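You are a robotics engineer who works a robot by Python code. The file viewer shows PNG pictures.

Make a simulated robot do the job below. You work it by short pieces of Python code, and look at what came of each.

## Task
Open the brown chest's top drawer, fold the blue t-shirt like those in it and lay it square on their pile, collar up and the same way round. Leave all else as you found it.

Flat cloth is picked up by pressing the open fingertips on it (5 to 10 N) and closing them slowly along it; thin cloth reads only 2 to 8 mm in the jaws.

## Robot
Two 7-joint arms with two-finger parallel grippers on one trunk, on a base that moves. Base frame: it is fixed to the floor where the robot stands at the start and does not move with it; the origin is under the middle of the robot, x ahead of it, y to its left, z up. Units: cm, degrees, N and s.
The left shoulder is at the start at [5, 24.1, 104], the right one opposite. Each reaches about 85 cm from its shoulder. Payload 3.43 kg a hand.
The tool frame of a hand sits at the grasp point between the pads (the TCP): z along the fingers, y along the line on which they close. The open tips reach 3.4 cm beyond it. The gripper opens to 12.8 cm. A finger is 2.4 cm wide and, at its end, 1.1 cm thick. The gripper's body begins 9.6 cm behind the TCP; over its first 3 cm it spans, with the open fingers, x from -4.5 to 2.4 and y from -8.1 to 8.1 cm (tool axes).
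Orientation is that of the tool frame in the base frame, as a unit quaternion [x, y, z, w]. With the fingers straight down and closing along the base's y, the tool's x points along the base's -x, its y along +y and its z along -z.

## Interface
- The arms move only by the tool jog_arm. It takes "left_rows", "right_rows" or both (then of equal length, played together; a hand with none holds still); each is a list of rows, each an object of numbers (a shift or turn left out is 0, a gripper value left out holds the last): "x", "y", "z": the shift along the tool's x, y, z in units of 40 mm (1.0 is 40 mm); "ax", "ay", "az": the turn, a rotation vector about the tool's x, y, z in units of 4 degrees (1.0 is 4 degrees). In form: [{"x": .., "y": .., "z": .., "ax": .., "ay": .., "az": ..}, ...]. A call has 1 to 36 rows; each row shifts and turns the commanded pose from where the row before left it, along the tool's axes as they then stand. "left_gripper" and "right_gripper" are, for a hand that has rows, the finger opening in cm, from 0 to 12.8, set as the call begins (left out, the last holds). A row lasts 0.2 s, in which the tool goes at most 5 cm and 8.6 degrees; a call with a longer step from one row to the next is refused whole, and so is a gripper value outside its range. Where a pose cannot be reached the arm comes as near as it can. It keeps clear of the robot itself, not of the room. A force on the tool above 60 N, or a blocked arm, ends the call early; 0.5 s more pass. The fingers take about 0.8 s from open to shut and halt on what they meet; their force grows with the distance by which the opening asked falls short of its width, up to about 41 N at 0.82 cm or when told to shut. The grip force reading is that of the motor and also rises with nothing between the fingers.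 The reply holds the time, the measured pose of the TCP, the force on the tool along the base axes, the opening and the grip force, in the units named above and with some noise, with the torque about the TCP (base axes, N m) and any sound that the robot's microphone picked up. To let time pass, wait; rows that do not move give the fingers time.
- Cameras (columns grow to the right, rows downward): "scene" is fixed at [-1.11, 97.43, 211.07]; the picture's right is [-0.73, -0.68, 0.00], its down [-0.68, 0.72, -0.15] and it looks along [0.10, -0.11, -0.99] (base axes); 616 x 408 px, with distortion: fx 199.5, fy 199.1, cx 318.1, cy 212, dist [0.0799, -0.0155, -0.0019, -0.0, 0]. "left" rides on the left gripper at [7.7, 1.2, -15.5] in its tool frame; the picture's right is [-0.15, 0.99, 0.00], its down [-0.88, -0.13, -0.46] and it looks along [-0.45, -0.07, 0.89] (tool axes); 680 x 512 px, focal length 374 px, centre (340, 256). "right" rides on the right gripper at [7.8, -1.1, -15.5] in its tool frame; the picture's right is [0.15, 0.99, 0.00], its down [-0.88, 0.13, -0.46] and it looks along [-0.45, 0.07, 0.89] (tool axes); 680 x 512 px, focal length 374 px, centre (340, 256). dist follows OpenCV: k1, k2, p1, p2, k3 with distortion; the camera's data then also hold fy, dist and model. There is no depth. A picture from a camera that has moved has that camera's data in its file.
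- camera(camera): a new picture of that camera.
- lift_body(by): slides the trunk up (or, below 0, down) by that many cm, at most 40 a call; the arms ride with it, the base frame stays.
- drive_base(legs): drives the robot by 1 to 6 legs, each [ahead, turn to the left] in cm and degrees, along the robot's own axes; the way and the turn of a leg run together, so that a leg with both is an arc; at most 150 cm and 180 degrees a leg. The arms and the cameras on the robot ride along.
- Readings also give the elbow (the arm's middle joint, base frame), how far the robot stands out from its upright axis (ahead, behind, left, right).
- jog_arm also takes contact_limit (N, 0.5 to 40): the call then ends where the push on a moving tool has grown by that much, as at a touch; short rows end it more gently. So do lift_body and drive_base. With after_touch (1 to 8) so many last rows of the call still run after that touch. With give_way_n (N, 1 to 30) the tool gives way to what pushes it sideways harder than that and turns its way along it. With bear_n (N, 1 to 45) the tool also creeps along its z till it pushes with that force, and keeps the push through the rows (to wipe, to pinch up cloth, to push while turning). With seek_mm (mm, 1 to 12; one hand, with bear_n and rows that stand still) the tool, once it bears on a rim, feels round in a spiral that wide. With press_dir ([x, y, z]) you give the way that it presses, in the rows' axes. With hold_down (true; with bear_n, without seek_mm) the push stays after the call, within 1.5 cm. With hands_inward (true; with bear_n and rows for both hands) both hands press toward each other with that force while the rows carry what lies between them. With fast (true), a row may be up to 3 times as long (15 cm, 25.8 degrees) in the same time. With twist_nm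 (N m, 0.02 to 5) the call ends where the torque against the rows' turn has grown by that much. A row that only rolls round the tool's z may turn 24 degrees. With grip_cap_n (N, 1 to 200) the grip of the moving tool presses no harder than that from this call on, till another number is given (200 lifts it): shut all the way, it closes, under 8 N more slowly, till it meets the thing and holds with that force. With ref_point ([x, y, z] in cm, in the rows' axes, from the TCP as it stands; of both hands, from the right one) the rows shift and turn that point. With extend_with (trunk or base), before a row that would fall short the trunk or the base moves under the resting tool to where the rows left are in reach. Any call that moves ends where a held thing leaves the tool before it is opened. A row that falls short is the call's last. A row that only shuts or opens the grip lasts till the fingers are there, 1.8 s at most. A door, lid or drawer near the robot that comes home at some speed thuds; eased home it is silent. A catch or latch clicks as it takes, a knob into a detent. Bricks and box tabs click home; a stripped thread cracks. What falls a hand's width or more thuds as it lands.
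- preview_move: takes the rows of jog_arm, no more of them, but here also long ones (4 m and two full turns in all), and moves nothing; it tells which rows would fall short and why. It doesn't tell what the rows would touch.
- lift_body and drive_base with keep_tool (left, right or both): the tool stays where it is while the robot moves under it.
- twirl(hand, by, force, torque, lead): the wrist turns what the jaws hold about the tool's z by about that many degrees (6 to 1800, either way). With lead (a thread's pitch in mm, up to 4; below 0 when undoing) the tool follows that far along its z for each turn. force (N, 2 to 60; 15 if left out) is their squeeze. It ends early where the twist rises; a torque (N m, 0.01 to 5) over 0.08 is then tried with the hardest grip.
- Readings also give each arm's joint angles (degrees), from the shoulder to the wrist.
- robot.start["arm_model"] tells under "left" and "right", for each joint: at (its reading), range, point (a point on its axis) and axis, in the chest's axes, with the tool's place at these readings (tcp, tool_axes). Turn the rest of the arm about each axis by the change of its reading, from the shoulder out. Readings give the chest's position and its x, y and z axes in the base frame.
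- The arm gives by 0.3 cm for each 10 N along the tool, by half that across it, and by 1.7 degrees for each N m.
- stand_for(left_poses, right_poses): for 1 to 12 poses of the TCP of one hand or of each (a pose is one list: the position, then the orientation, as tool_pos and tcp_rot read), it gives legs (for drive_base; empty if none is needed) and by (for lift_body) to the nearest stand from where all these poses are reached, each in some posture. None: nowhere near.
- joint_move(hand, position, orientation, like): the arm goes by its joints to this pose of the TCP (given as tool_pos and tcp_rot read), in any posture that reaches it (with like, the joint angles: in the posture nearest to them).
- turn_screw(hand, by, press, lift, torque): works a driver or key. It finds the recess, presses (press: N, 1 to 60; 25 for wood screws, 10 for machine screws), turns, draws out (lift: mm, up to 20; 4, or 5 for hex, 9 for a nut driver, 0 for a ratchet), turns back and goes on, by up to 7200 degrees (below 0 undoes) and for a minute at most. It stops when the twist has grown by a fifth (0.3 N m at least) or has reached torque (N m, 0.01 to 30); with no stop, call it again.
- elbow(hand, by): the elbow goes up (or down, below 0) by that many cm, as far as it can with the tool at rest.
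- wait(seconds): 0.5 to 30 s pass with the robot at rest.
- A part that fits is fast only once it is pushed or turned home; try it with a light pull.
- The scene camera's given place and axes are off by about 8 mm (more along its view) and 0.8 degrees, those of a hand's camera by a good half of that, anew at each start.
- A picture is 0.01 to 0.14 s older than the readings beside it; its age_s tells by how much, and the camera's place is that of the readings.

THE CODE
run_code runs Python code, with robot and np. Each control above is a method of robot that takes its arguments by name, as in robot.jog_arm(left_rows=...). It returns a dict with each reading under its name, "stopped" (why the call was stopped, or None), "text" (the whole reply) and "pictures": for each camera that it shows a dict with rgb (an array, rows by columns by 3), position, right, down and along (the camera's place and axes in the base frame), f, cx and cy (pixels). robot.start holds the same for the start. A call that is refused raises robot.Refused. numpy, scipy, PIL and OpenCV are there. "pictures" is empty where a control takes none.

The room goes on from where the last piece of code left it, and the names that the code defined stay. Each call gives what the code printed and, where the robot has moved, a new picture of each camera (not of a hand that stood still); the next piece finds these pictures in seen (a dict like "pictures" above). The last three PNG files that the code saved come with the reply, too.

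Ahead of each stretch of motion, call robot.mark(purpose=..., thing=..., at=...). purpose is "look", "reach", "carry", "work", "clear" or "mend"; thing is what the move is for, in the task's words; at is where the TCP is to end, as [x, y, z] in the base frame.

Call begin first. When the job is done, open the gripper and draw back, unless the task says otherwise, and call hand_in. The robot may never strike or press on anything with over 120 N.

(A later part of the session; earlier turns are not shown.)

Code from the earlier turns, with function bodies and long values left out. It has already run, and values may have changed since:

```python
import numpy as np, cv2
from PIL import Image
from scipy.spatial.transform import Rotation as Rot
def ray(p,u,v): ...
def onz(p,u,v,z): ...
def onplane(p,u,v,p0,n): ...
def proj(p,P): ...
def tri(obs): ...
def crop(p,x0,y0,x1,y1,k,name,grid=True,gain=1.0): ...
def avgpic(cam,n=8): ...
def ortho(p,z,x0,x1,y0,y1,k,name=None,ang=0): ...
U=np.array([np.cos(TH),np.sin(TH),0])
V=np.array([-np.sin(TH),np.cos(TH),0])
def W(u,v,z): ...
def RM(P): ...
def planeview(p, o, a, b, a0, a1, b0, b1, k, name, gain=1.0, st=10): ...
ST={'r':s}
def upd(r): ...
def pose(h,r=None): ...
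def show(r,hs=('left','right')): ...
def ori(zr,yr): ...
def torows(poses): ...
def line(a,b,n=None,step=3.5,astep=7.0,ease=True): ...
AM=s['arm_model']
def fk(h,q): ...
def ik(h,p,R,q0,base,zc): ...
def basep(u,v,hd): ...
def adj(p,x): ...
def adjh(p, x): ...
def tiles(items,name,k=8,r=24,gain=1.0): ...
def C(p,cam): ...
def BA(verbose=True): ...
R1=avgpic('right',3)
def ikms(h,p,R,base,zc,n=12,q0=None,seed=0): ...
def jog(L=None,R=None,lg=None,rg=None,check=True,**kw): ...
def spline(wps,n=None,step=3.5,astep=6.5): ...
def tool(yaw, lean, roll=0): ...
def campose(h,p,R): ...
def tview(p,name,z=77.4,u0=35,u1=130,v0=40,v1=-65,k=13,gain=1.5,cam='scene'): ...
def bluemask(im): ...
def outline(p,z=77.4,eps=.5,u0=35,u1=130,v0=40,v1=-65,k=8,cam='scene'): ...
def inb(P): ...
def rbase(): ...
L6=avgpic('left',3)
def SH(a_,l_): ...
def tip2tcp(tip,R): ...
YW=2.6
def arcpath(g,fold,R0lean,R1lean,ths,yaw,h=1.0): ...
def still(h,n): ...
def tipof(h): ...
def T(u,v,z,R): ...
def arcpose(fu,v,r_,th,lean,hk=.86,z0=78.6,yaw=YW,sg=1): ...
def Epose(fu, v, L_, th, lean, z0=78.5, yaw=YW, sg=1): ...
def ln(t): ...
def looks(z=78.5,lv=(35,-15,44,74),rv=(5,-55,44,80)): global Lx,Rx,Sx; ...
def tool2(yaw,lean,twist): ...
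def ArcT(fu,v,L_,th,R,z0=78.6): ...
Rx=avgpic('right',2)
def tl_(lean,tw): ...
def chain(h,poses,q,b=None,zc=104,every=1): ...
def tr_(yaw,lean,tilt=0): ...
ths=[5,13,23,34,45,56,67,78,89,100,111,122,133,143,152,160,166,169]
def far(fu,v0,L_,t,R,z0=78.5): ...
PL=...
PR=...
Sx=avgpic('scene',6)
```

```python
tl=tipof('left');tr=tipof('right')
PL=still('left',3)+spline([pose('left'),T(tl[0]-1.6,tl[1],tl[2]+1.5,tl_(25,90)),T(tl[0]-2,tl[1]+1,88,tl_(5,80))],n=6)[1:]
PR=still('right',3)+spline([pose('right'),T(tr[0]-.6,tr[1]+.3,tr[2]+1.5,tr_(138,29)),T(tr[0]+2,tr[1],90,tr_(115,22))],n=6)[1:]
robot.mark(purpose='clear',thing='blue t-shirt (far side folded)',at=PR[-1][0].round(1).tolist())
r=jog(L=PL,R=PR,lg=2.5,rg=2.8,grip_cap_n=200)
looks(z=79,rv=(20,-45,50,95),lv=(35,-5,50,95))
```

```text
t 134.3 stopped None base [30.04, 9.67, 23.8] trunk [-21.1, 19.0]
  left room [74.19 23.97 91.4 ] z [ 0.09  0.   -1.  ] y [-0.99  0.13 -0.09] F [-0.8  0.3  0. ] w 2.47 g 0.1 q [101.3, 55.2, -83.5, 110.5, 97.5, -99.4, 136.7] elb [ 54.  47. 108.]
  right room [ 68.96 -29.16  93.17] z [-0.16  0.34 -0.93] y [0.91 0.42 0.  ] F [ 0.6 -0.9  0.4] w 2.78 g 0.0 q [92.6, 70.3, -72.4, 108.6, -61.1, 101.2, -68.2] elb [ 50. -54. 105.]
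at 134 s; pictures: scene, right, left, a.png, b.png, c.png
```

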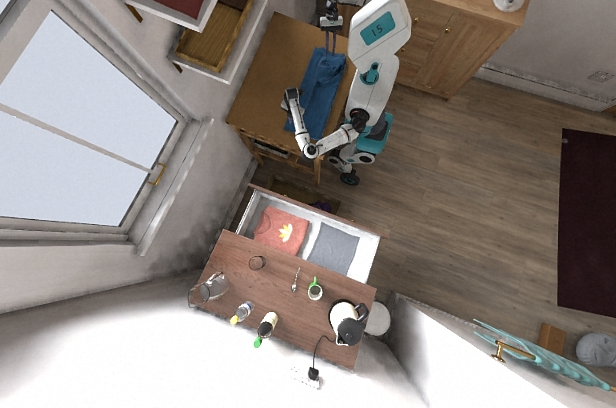

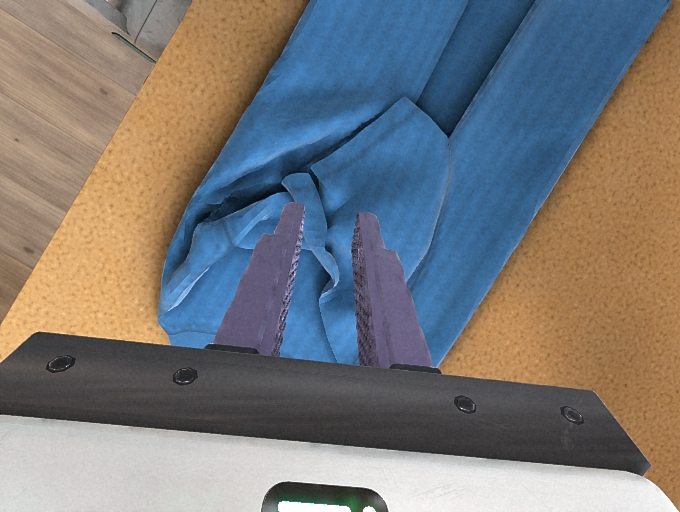

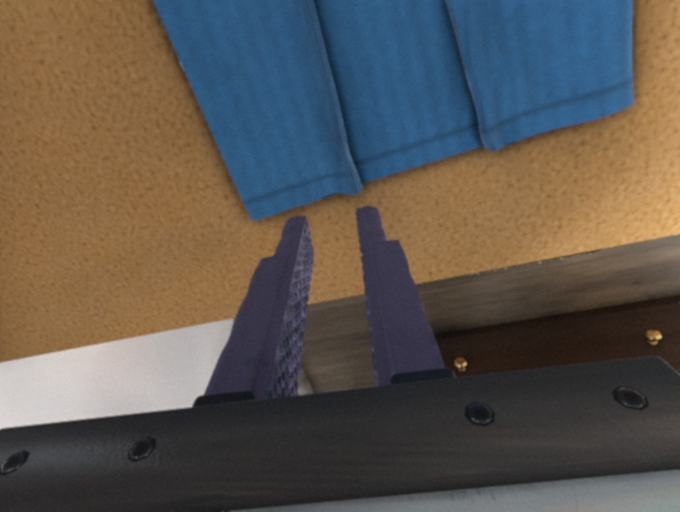

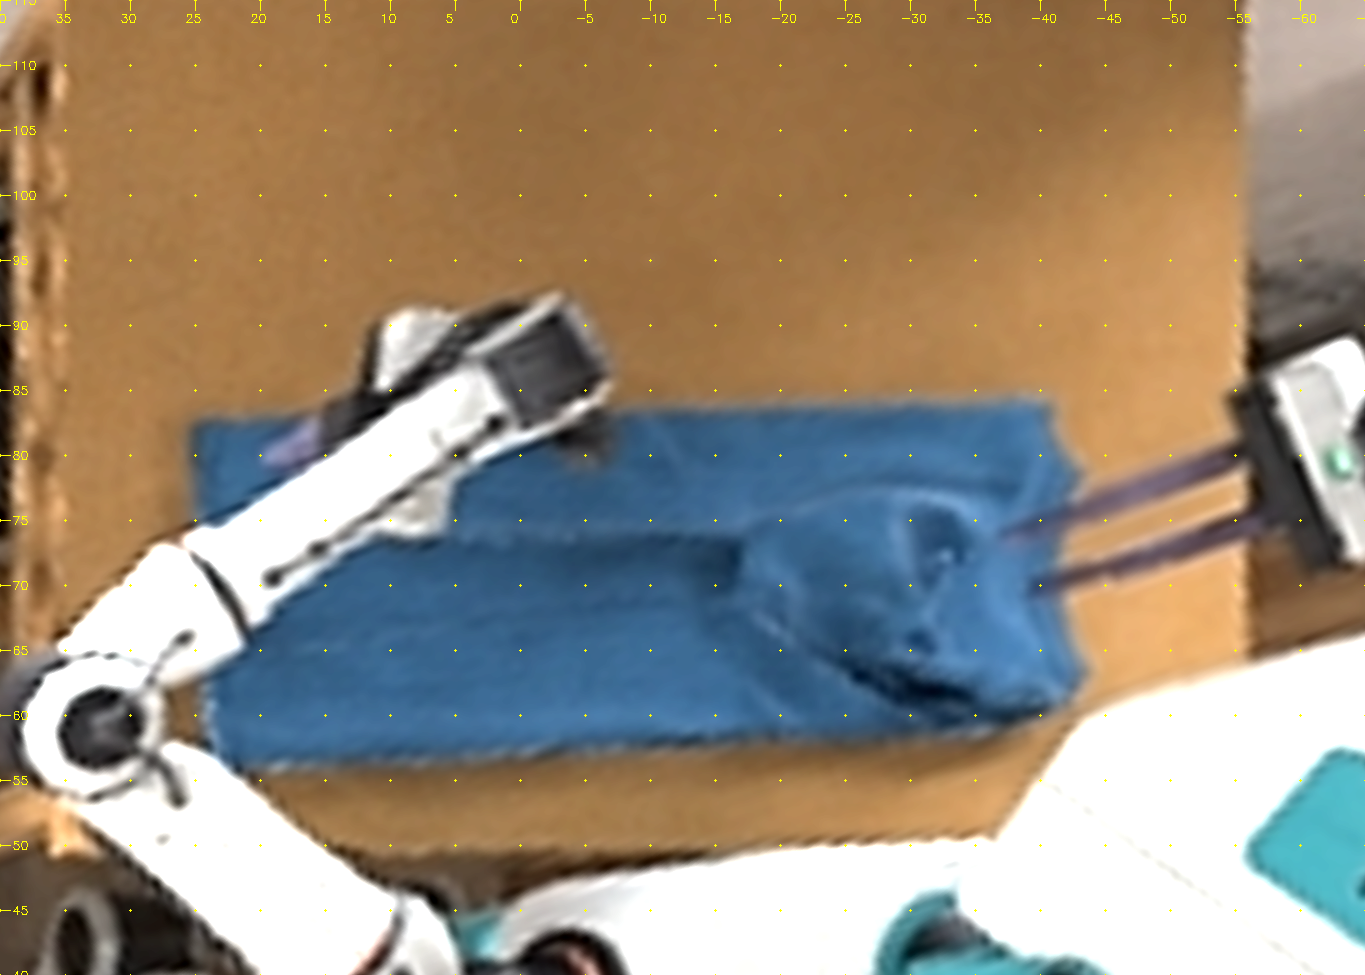

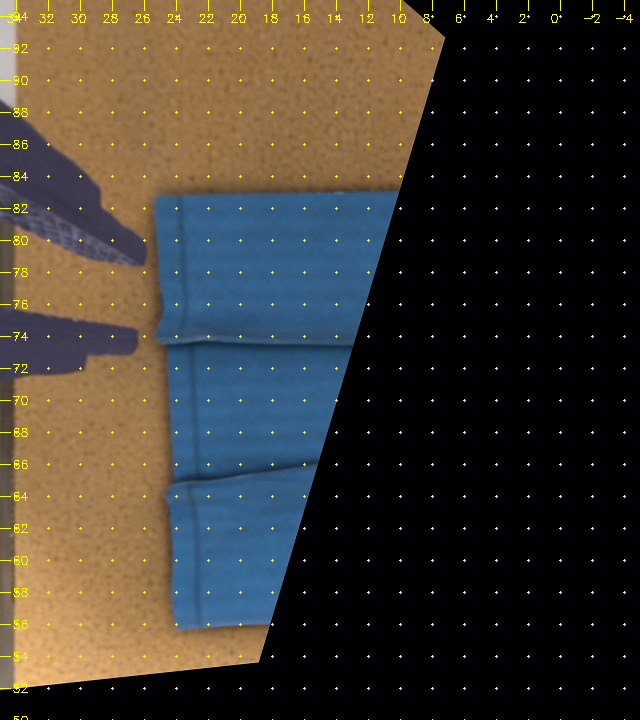

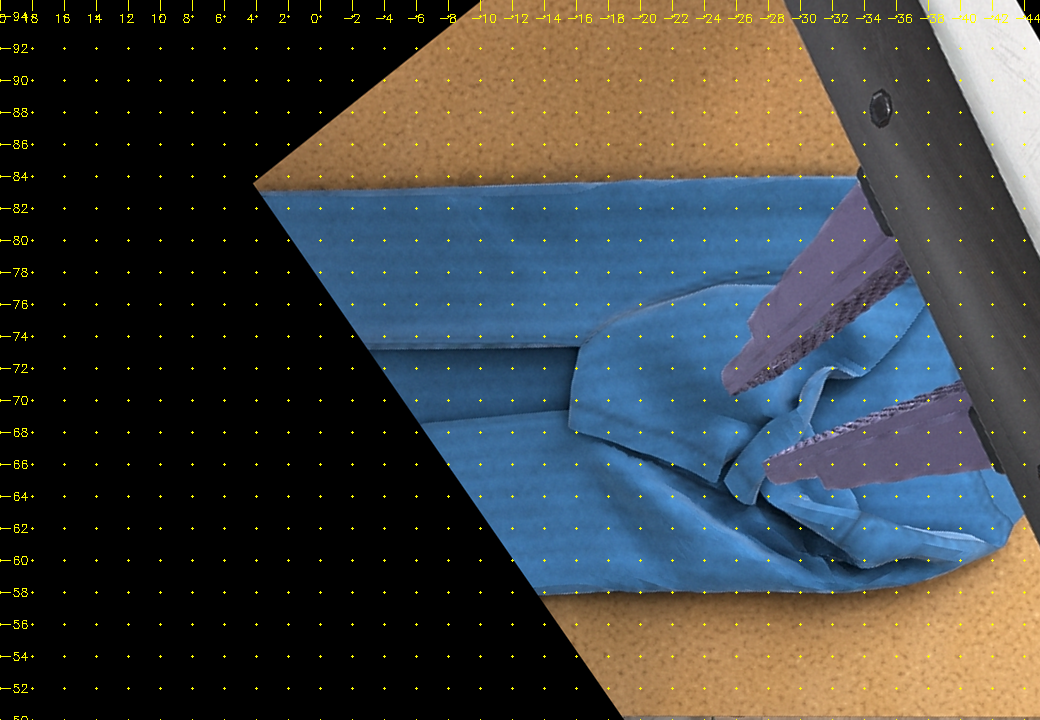

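```python
Sx=avgpic('scene',24)
for z in (80,82,84):
    planeview(C(Sx,'scene'),W(0,0,z),V,U,-10,-48,52,88,13,'s%d.png'%z,2.0,st=5)
    planeview(C(Rx,'right'),W(0,0,z),V,U,-10,-48,52,88,13,'r%d.png'%z,1.2,st=5)
Image.fromarray(np.vstack([np.hstack([np.array(Image.open('%s%d.png'%(c,z))) for z in (80,82,84)]) for c in 'sr'])).save('a.png')
crop(Rx,140,80,470,370,4,'b.png',gain=1.2)
Image.open('a.png').save('a.png');Image.open('b.png').save('b.png');print(RM(Rx['position']))
```

```text
[ 67.20136553 -28.48849717 110.55      ]
at 134 s; pictures: r84.png, a.png, b.png
```

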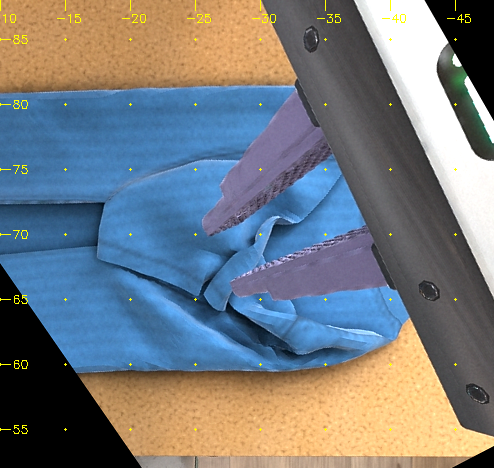

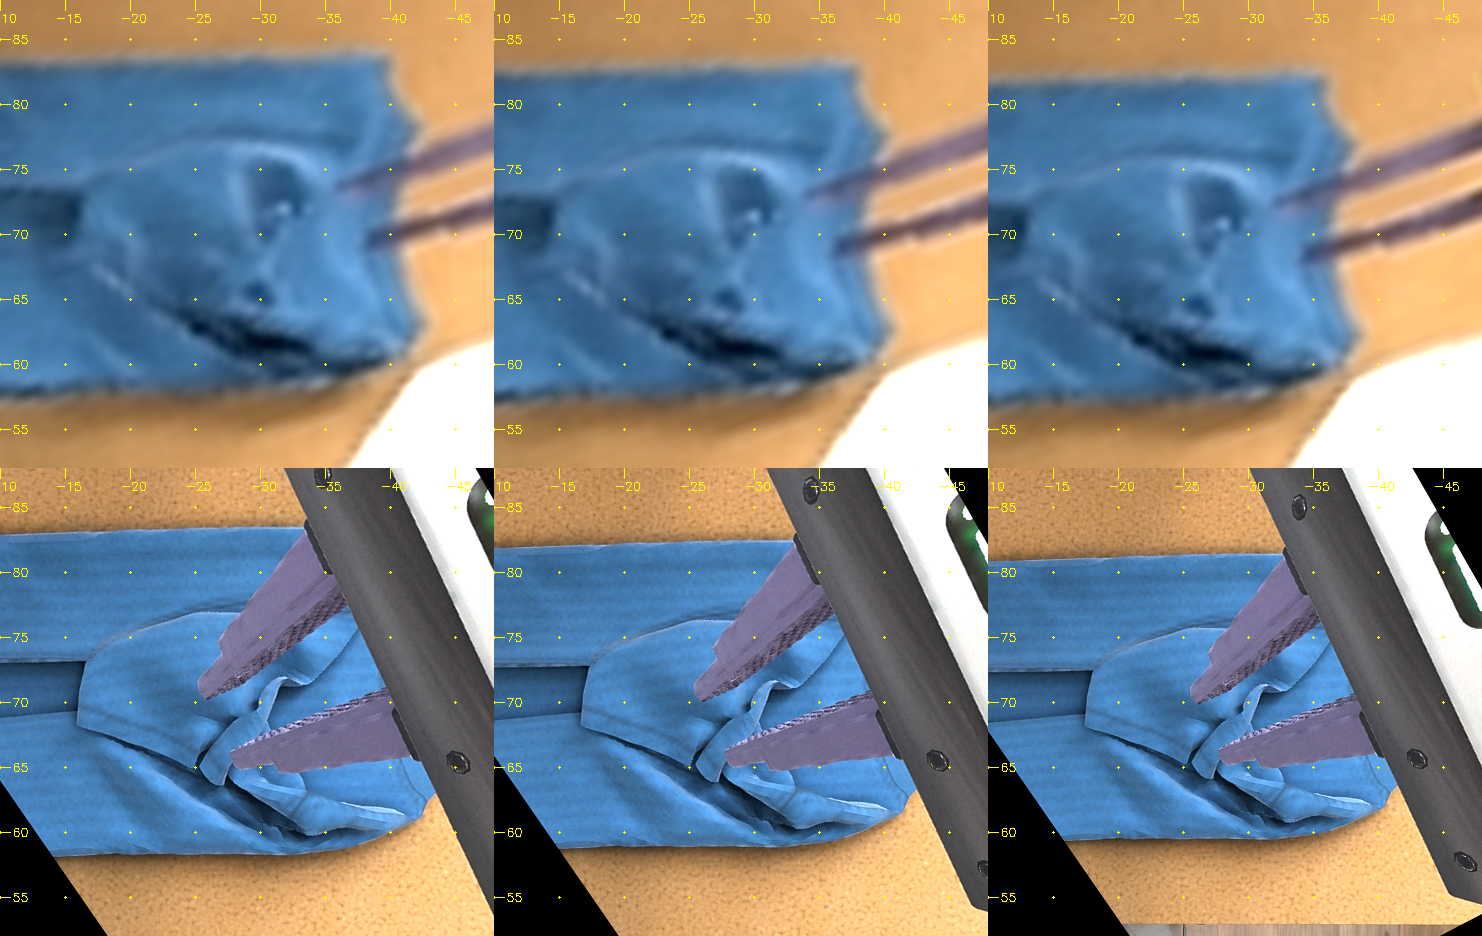

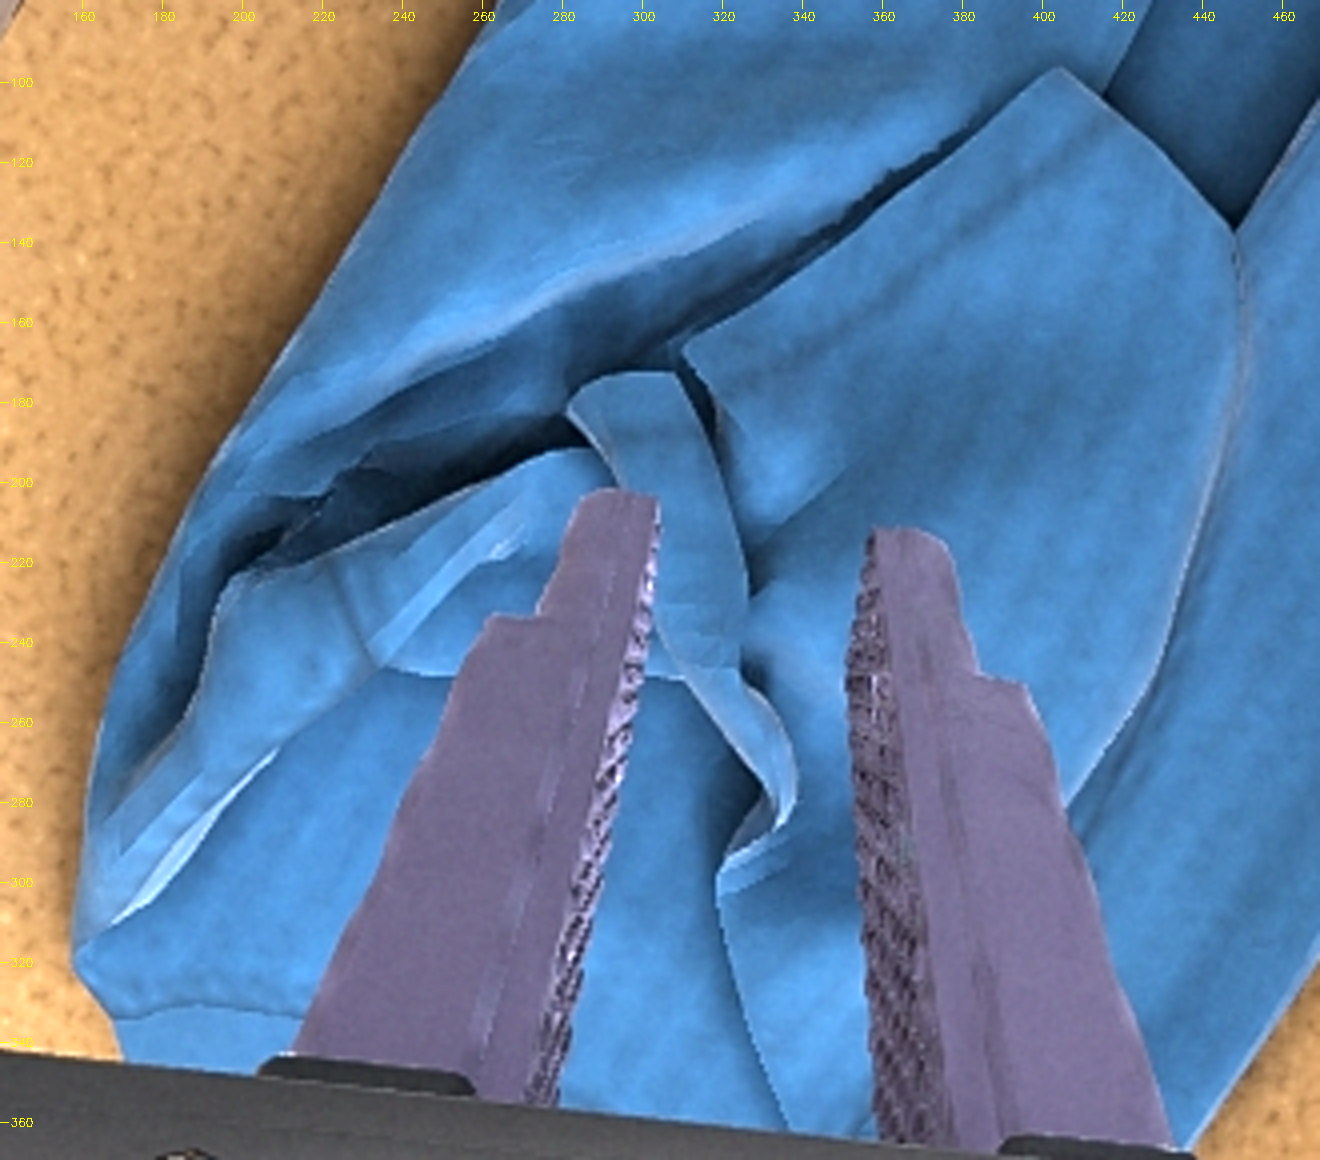

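```python
def hv(lv,lu=0,yaw=YW):
    # jaws across V; fingers lean lv toward +V, lu toward +U
    return Rot.from_rotvec(W(np.cos(np.radians(yaw)),np.sin(np.radians(yaw)),0)*np.radians(lv))*tool(yaw,lu)
print(RM(hv(20).apply([0,0,1])))
qL=ST['r']['left_joint angles'];qR=ST['r']['right_joint angles']
for zc in (112,):
  for h,u,q0 in (('left',60.2,[100,55,-85,110,97,-99,30]),('right',78.2,[100,20,-100,60,-70,90,-120])):
    print(h,'start');q=chain(h,[T(u,23.3,84,hv(0)),T(u,23.3,78.4,hv(0)),T(u,21,95,hv(0)),T(u,20,108,hv(0,5)),T(u+.7,6,108,hv(10,5))],q0,basep(27,-2.5,30),zc)
    print(h,'end');q=chain(h,[T(u+.7,6,108,hv(10,5)),T(u+1.5,-12,99,hv(20)),T(u+2,-24,82,hv(25))],q,basep(27,-2.5,-20),zc)
```

```text
[-0.01551506  0.34166806 -0.93969262]
left start
   left [60. 23. 87.] [ 89.  24. -91. 103.  89. -89.  52.] 0.0 margin 26.0
   left [60. 23. 82.] [ 84.  23. -95. 102.  83. -84.  52.] 0.0 margin 31.0
   left [60. 21. 98.] [ 99.  20. -83. 100. 101. -99.  54.] 0.0 margin 16.0
   left [ 60.  20. 111.] [ 112.   17.  -74.   93.  109. -107.   54.] 0.0 margin 8.0
   left [ 61.   5. 111.] [ 120.  -10.  -77.   79.  110. -109.   66.] 0.0 margin 6.0
left end
   left [ 61.   5. 111.] [ 128.   42.  -84.  120.  129. -112.  106.] 0.0 margin 3.0
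   left [ 62. -13. 102.] [ 114.    3.  -95.   87.  120. -107.  105.] 0.0 margin 8.0
   left [ 62. -25.  85.] [  83.  -21.  -90.   51.   85. -110.   95.] 1.39 margin 2.0
right start
   right [78. 23. 87.] [  96.    4. -105.   54.  -77.   82. -104.] 0.0 margin 27.0
   right [78. 23. 82.] [  90.    3. -107.   52.  -79.   77. -105.] 0.0 margin 26.0
   right [78. 21. 98.] [ 106.    8. -100.   58.  -72.   92. -104.] 0.0 margin 23.0
   right [ 78.  20. 111.] [ 118.    5.  -97.   50.  -70.  103. -107.] 0.0 margin 12.0
   right [ 79.   5. 111.] [ 122.   41.  -93.   90.  -69.   96. -101.] 0.0 margin 19.0
right end
   right [ 79.   5. 111.] [ 119.  -21.  -90.   43.  -60.   83. -135.] 4.14 margin 2.0
   right [ 80. -13. 102.] [ 105.   -4.  -93.   43.  -59.   89. -154.] 0.0 margin 18.0
   right [ 80. -25.  85.] [  77.    9.  -71.   44.  -86.   88. -170.] 0.05 margin 2.0
at 134 s; pictures: none, as the robot has not moved
```

```python
def ok(h,pp,b,zc,q0):
    q,e=ik(h,*pp,np.array(q0,float),b,zc);lo,hi=np.array(AM[h]['range']).T
    return e<.05 and np.minimum(q-lo,hi-q).min()>3 and q[3]>25
q0L=[105,15,-88,95,100,-100,70];q0R=[105,10,-95,55,-65,90,-130]
for zc in (104,110):
  for hd in (28,-10,-15):
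    for z,lv in ((107,5),(100,15),(82,10),(82,20)):
        vs=[v for v in range(-28,27,2) if ok('left',T(61.2-.04*v,v,z,hv(lv)),basep(27.5,-2.5,hd),zc,q0L) and ok('right',T(79-.04*v,v,z,hv(lv)),basep(27.5,-2.5,hd),zc,q0R)]
        print(zc,hd,z,lv,(min(vs),max(vs)) if vs else None)
```

```text
104 28 107 5 None
104 28 100 15 None
104 28 82 10 (0, 26)
104 28 82 20 (6, 26)
104 -10 107 5 None
104 -10 100 15 None
104 -10 82 10 (-22, 6)
104 -10 82 20 (-16, 10)
104 -15 107 5 None
104 -15 100 15 None
104 -15 82 10 (-24, 2)
104 -15 82 20 (-20, 6)
110 28 107 5 (0, 16)
110 28 100 15 (2, 26)
110 28 82 10 (0, 26)
110 28 82 20 (6, 26)
110 -10 107 5 (-22, -4)
110 -10 100 15 (-16, 6)
110 -10 82 10 (-22, 6)
110 -10 82 20 (-16, 10)
110 -15 107 5 (-24, -10)
110 -15 100 15 (-18, 0)
110 -15 82 10 (-24, 2)
110 -15 82 20 (-20, 6)
at 134 s; pictures: none, as the robot has not moved
```

```python
robot.mark(purpose='reach',thing='blue t-shirt (hem)',at=W(69,23.5,82).round(1).tolist())
r=upd(robot.lift_body(by=8))
r=upd(robot.drive_base(legs=[[-4.5,0],[0,28]]));show(r);print(rbase(),r['chest position'])
```

```text
t 138.3 stopped None base [26.03, 7.92, 51.5] trunk [-29.1, 11.0]
  left room [52.6  40.86 99.36] z [ 0.08  0.05 -1.  ] y [-0.93 -0.35 -0.09] F [-2.   1.4  1.3] w 2.47 g 0.1 q [101.8, 55.1, -84.1, 110.5, 97.5, -99.3, 137.4] elb [ 24.  52. 116.]
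  right room [ 72.81  -8.5  101.19] z [-0.3   0.23 -0.93] y [0.6 0.8 0. ] F [ 0.9 -1.5 -0.2] w 2.78 g 0.0 q [92.8, 70.2, -72.6, 108.4, -61.0, 101.3, -68.3] elb [ 68. -40. 113.]
[27.10147995 -2.4077135  29.5       ] [25.84, 7.9, 112.01]
at 138 s; pictures: scene, right, left
```

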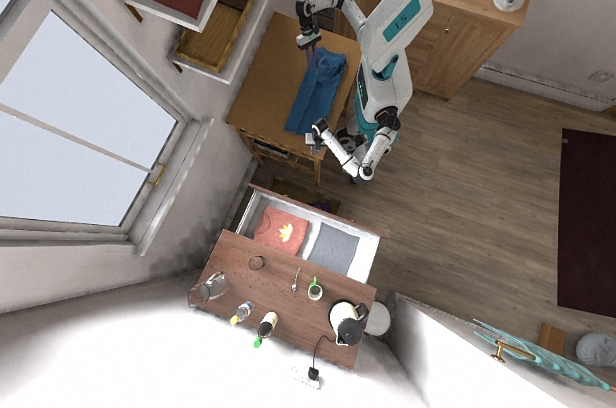

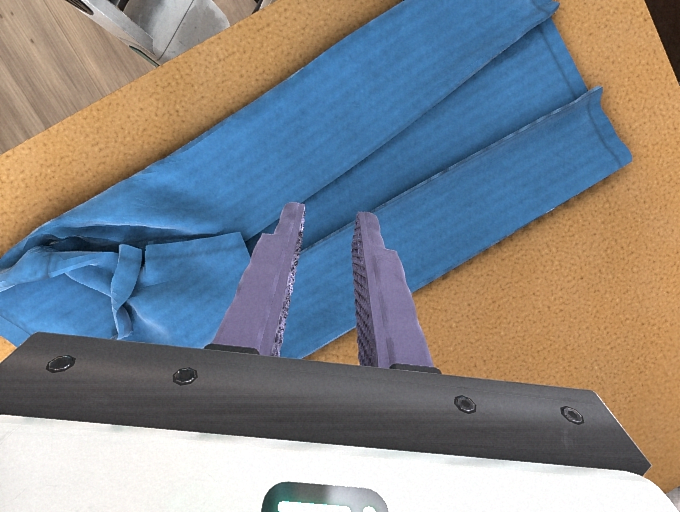

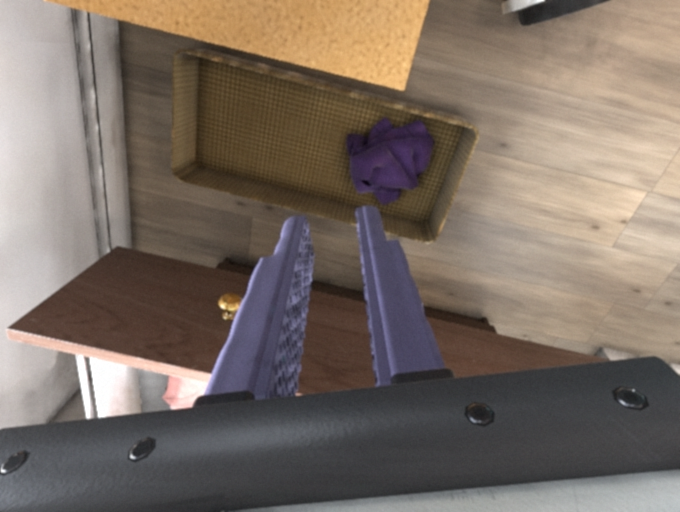

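```python
Rd=avgpic('right',2);Ld=avgpic('left',2);Sd=avgpic('scene',8)
A,B=C(Rx,'right'),C(Rd,'right')
for n_,pa,pb in (('lowc',(404,96),(239,232)),('tipa',(308,172),(142,249)),('tipb',(281,181),(120,244)),('h',(309,166),(145,245))):
    X,e=tri([(A,*pa),(B,*pb)]);print(n_,RM(X).round(1),e)
A,B=C(L6,'left'),C(Ld,'left')
for z in (10,13,16): print(z,[RM(onz(B,*q,z)).round(1).tolist() for q in [(480,128),(436,242),(172,175),(174,52)]],RM(onz(C(R1,'right'),245,137,z)).round(1))
tview(Sd,'a.png',z=78.8,gain=1.8,u0=40,u1=115);print(outline(Sd,z=78.6,eps=.5))
gLu,gRu=60.2,78.2
tlt=-1.5  # inner finger (toward -V) a hair lower
HL=T(gLu,22.9,83,hv(0));HR=T(gRu,23.7,83,hv(0))
PL=spline([pose('left'),HL],n=16);PR=spline([pose('right'),HR],n=16)
r=jog(L=PL,R=PR,lg=4.4,rg=4.4)
looks(z=79,rv=(35,5,62,92),lv=(35,5,46,76))
```

```text
lowc [ 68.3 -15.8  79.7] [0.06, 0.06]
tipa [ 65.1 -25.2  79.7] [0.05, 0.05]
tipb [ 63.5 -27.   79.4] [0.01, 0.01]
h [ 64.9 -24.8  79.7] [0.04, 0.04]
10 [[22.1, 43.9, 10.0], [22.0, 78.1, 10.0], [103.2, 76.6, 10.0], [102.5, 43.8, 10.0]] [24.4 77.6 10. ]
13 [[23.0, 43.6, 13.0], [22.9, 76.8, 13.0], [101.8, 75.3, 13.0], [101.1, 43.5, 13.0]] [23.8 76.9 13. ]
16 [[23.9, 43.3, 16.0], [23.8, 75.4, 16.0], [100.3, 74.1, 16.0], [99.6, 43.2, 16.0]] [23.2 76.3 16. ]
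[(78.6, -42.9), (83.2, -39.9), (80.9, -34.2), (81.2, -33.8), (82.5, -35.9), (83.1, -35.6), (84.5, -32.2), (81.6, -26.6), (82.0, -25.5), (82.8, -26.4), (83.6, -24.5), (82.5, 23.6), (81.6, 24.6), (67.6, 24.0), (67.1, 21.6), (63.1, 19.8), (62.8, 17.2), (64.4, 17.0), (65.4, 14.6), (61.9, 7.0), (60.8, 6.5), (57.2, 7.4), (56.9, 6.2), (59.0, -34.8), (60.6, -40.9), (62.8, -43.1), (70.0, -41.4), (74.9, -41.6)]
t 142.0 stopped None base [26.03, 7.92, 51.5] trunk [-29.1, 11.0]
  left room [60.19 22.91 86.35] z [-0. -0. -1.] y [-0.04  1.   -0.  ] F [-1.4  1.8 -0.6] w 4.37 g 0.2 q [87.9, 23.7, -91.3, 103.4, 87.8, -88.3, 52.7] elb [ 40.  45. 111.]
  right room [78.15 23.71 86.37] z [-0. -0. -1.] y [-0.05  1.   -0.  ] F [ 0.2 -1.3 -0.9] w 4.39 g 0.0 q [87.2, 2.8, -88.8, 51.2, -92.8, 89.2, -104.7] elb [ 70.  -5. 111.]
at 142 s; pictures: scene, right, left, a.png, b.png, c.png
```

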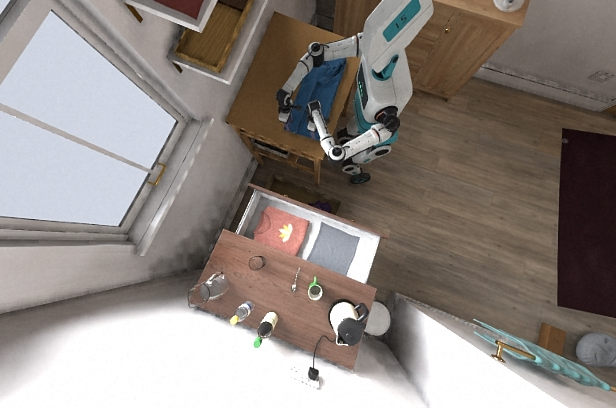

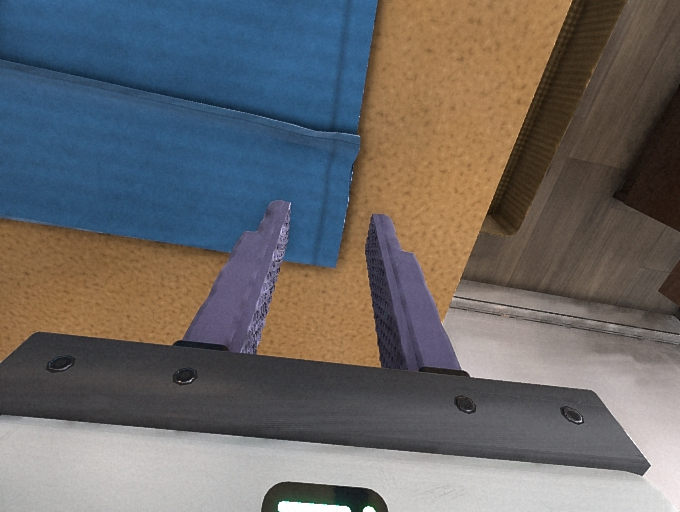

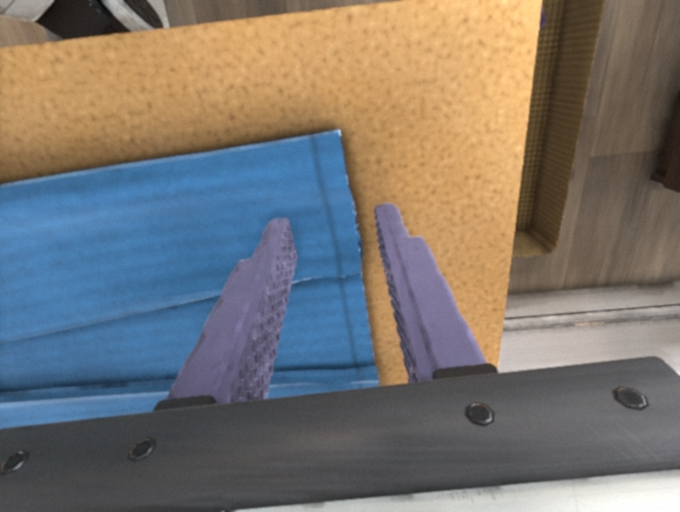

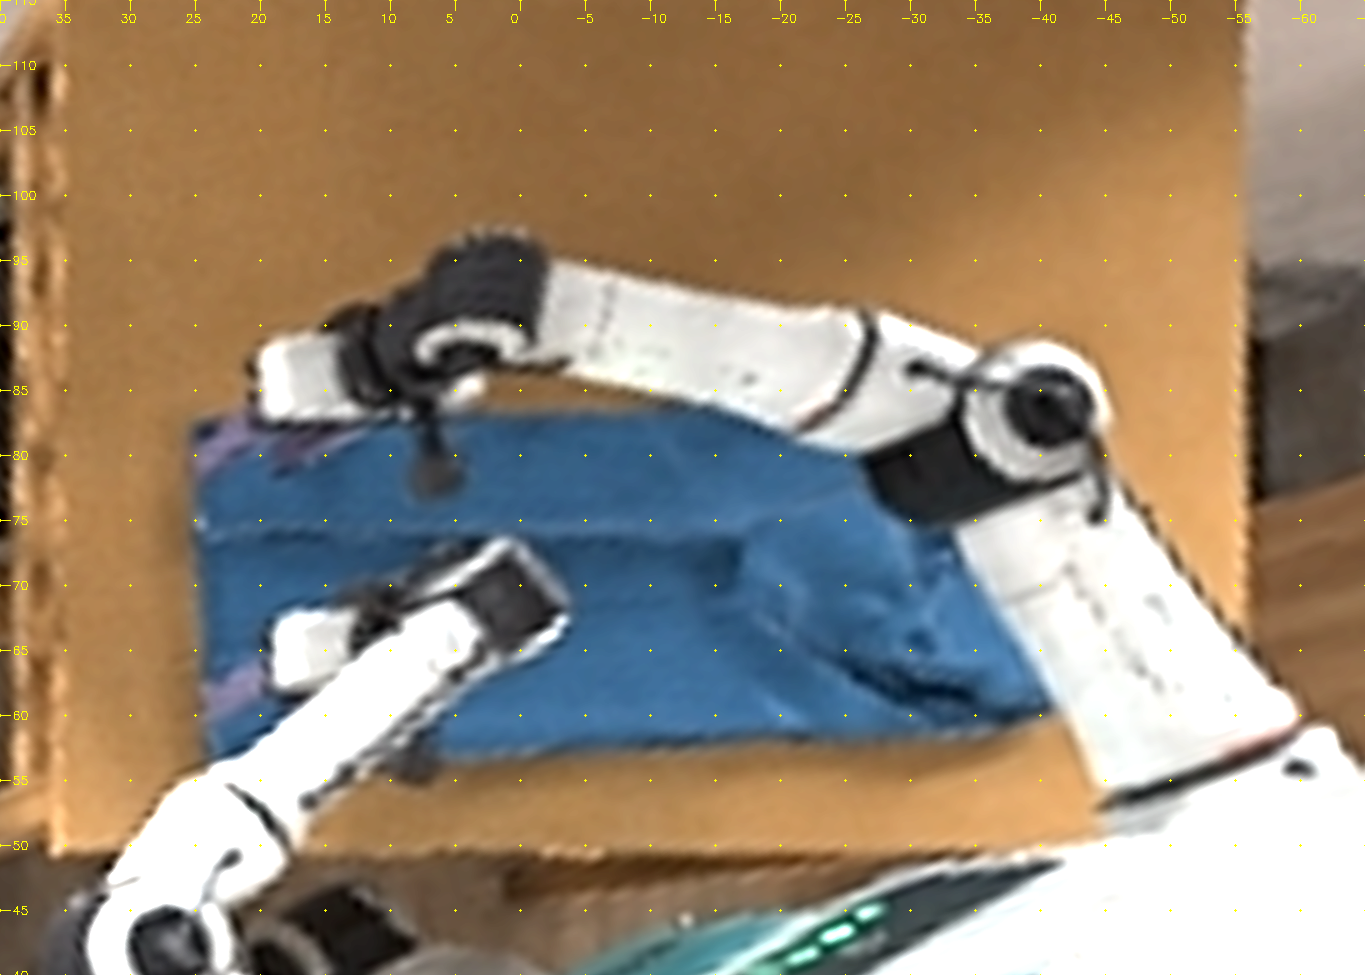

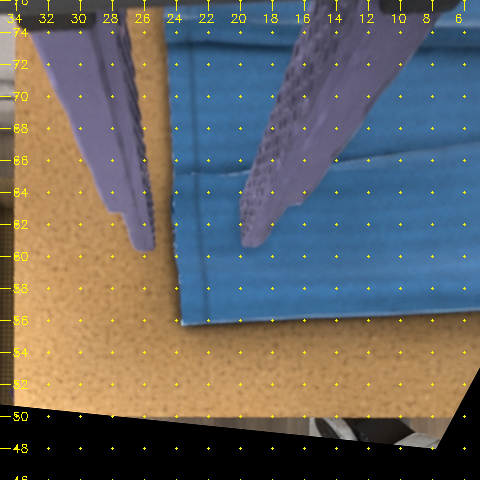

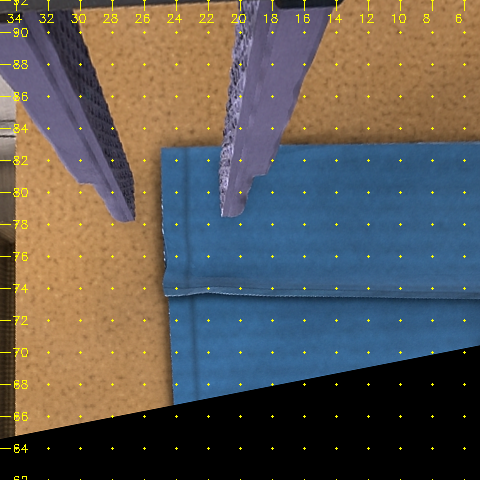

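```python
r=jog(L=line(pose('left'),T(gLu,22.45,78.45,hv(-2)),n=3),R=line(pose('right'),T(gRu,23.3,78.45,hv(-2)),n=3))
robot.mark(purpose='work',thing='blue t-shirt (fold in half)',at=W(70,-20,85).round(1).tolist())
r=jog(L=still('left',4),R=still('right',4),bear_n=6,check=False);print(tipof('left'),tipof('right'))
r=jog(L=still('left',5),R=still('right',5),bear_n=6,lg=0.0,rg=0.0,grip_cap_n=7.5,check=False);print(tipof('left'),tipof('right'))
```

```text
t 143.1 stopped None base [26.02, 7.93, 51.5] trunk [-29.1, 11.0]
  left room [60.19 22.51 81.96] z [ 0.01 -0.03 -1.  ] y [-0.04  1.   -0.03] F [-3.   0.5  0. ] w 4.37 g 0.0 q [82.8, 24.3, -93.4, 102.9, 83.0, -83.3, 52.0] elb [ 39.  45. 108.]
  right room [78.18 23.47 81.89] z [ 0.   -0.04 -1.  ] y [-0.05  1.   -0.04] F [2.  0.3 1. ] w 4.39 g 0.0 q [83.4, 0.4, -91.3, 46.8, -94.6, 86.6, -106.3] elb [ 69.  -4. 108.]
t 144.2 stopped None base [26.03, 7.93, 51.5] trunk [-29.1, 11.0]
  left room [60.2  22.56 81.7 ] z [ 0.01 -0.04 -1.  ] y [-0.04  1.   -0.04] F [-2.3  0.6  4.9] w 4.37 g 0.5 q [82.4, 24.5, -93.5, 102.7, 82.7, -82.9, 51.7] elb [ 39.  45. 108.]
  right room [78.18 23.47 81.73] z [ 0.01 -0.04 -1.  ] y [-0.05  1.   -0.04] F [ 4.1 -0.7  4.9] w 4.39 g 0.4 q [83.3, 0.3, -91.4, 46.6, -94.8, 86.4, -106.4] elb [ 69.  -4. 108.]
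[60.25111334 22.42743545 78.3028835 ] [78.19559129 23.34655637 78.33244737]
t 148.6 stopped None base [26.03, 7.93, 51.5] trunk [-29.1, 11.0]
  left room [60.19 22.45 81.8 ] z [ 0.01 -0.03 -1.  ] y [-0.05  1.   -0.03] F [-1.  -1.2  4.8] w 0.7 g 6.2 q [82.5, 24.1, -93.4, 102.7, 82.7, -83.4, 52.2] elb [ 39.  45. 108.]
  right room [78.09 23.53 81.91] z [ 0.01 -0.03 -1.  ] y [-0.05  1.   -0.03] F [ 1.2 -0.   6. ] w 1.01 g 5.1 q [83.4, 0.5, -91.3, 47.2, -94.7, 86.4, -106.3] elb [ 69.  -4. 108.]
[60.22684153 22.33001899 78.4021746 ] [78.11287091 23.41604604 78.51198353]
at 149 s; pictures: scene, right, left
```

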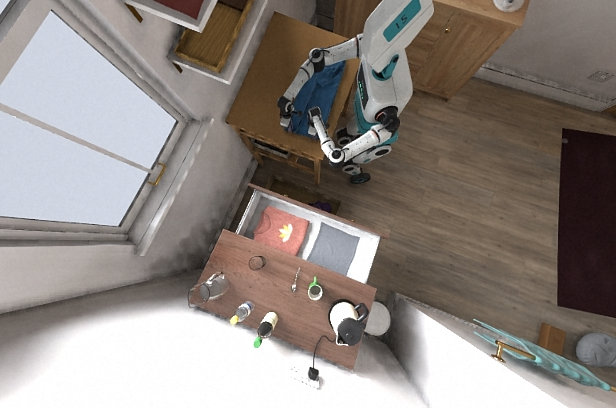

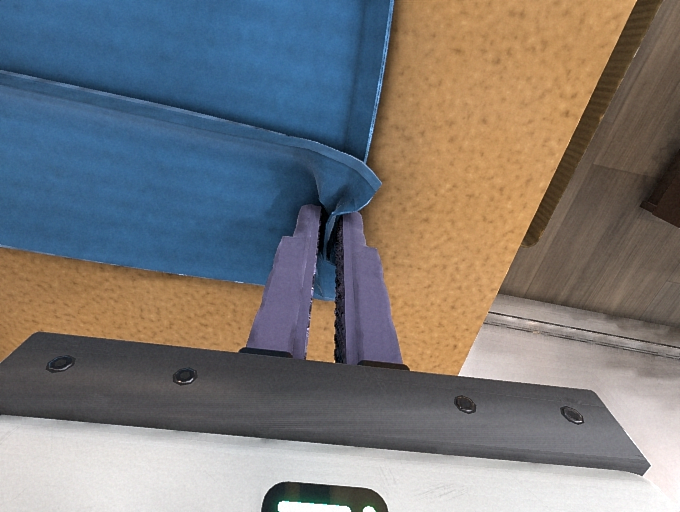

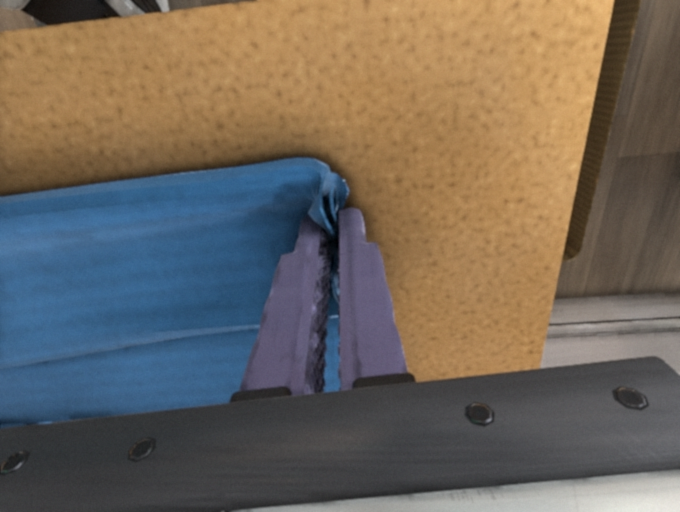

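```python
PL=still('left',2)+spline([pose('left'),T(gLu,22.3,84,hv(-4)),T(gLu,22.2,98,hv(-2)),T(gLu,22,110,hv(6))],n=13)[1:]
PR=still('right',2)+spline([pose('right'),T(gRu,23.2,84,hv(-4)),T(gRu,23.0,98,hv(-2)),T(gRu,22.8,110,hv(6))],n=13)[1:]
r=jog(L=PL,R=PR,lg=0.0,rg=0.0,grip_cap_n=32)
Sx=avgpic('scene',8);tview(Sx,'a.png',z=78.6,gain=1.8,u0=40,u1=115);
```

```text
t 152.1 stopped None base [26.03, 7.92, 51.5] trunk [-29.1, 11.0]
  left room [ 60.39  21.73 113.03] z [-0.01  0.1  -0.99] y [-0.05  0.99  0.1 ] F [-1.9 -0.9 -0.7] w 0.34 g 41.1 q [127.5, 13.9, -93.3, 83.9, 121.7, -103.8, 44.1] elb [ 38.  38. 130.]
  right room [ 78.37  22.33 113.08] z [-0.    0.1  -0.99] y [-0.04  0.99  0.1 ] F [ 0.4 -2.5 -1.3] w 0.31 g 33.9 q [112.1, -0.5, -78.3, 35.8, -83.1, 109.0, -112.5] elb [ 67.  -5. 124.]
at 153 s; pictures: scene, right, left, a.png
```

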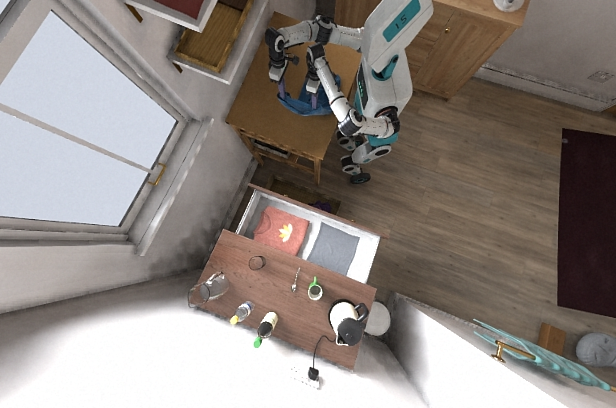

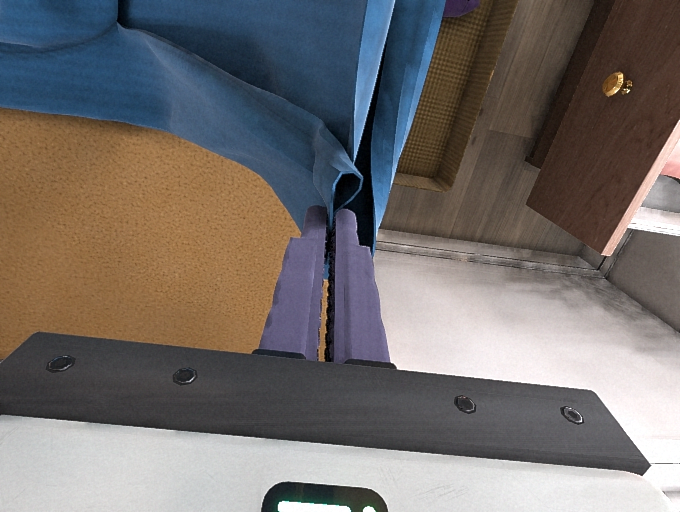

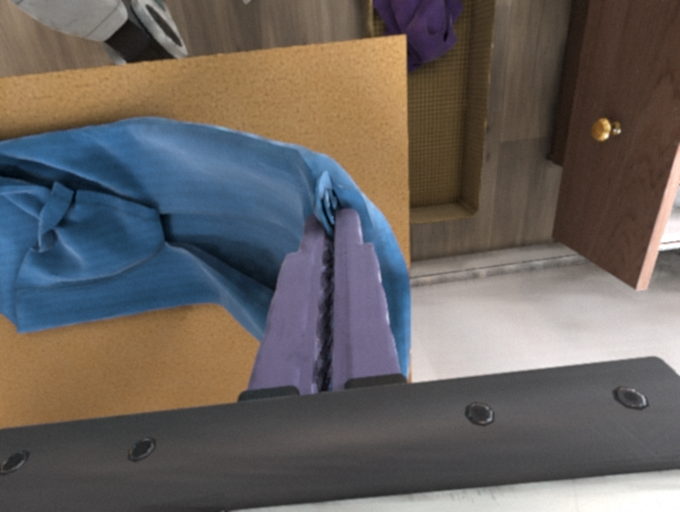

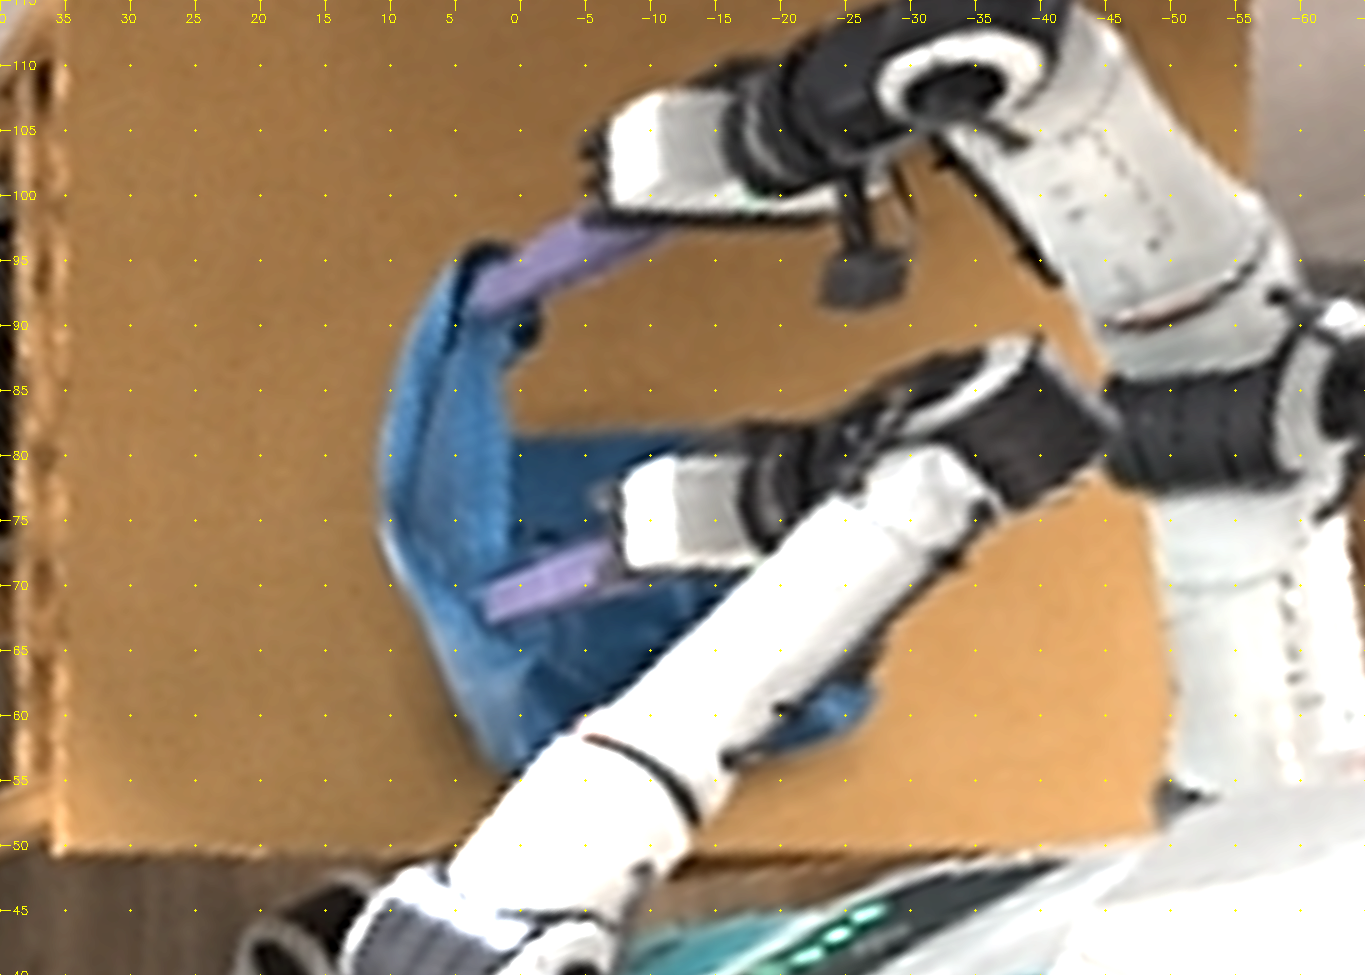

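```python
Lx=avgpic('left',2)
planeview(C(Lx,'left'),W(0,0,79),V,U,20,-32,48,90,18,'b.png',st=2)
bb=rbase()
for v,z,lv in ((2,106,10),(2,105,14),(3,105.5,14),(1,106,8)):
    res=[]
    for hd in (29.5,20,10,0,-8,-12,-15):
        res.append((hd,ok('left',T(60.9,v-.4,z,hv(lv)),basep(bb[0],bb[1],hd),112,q0L),ok('right',T(78.9,v+.4,z,hv(lv)),basep(bb[0],bb[1],hd),112,q0R)))
    print(v,z,lv,res)
for hd in (-8,-12,-15):
    print(hd,[(lv,ok('left',T(61.2,-21.8,80.5,hv(lv)),basep(bb[0],bb[1],hd),112,q0L),ok('right',T(79.2,-21,80.5,hv(lv)),basep(bb[0],bb[1],hd),112,q0R)) for lv in (0,5,10,15)])
```

```text
2 106 10 [(29.5, np.True_, np.True_), (20, np.True_, np.True_), (10, np.True_, np.True_), (0, np.True_, np.True_), (-8, np.True_, np.True_), (-12, np.True_, False), (-15, np.True_, False)]
2 105 14 [(29.5, False, np.True_), (20, np.True_, np.True_), (10, np.True_, np.True_), (0, np.True_, np.True_), (-8, np.True_, np.True_), (-12, np.True_, np.True_), (-15, np.True_, False)]
3 105.5 14 [(29.5, np.False_, np.True_), (20, np.False_, np.True_), (10, np.True_, np.True_), (0, np.True_, np.True_), (-8, np.True_, np.True_), (-12, np.True_, False), (-15, np.True_, False)]
1 106 8 [(29.5, np.True_, np.True_), (20, np.True_, np.True_), (10, np.True_, np.True_), (0, np.True_, np.True_), (-8, np.True_, np.True_), (-12, np.True_, False), (-15, np.True_, False)]
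-8 [(0, np.True_, np.True_), (5, np.True_, np.True_), (10, False, np.True_), (15, False, np.True_)]
-12 [(0, np.True_, np.True_), (5, np.True_, np.True_), (10, np.True_, np.True_), (15, False, np.True_)]
-15 [(0, np.True_, np.True_), (5, np.True_, np.True_), (10, np.True_, np.True_), (15, np.True_, np.True_)]
at 153 s; pictures: b.png
```

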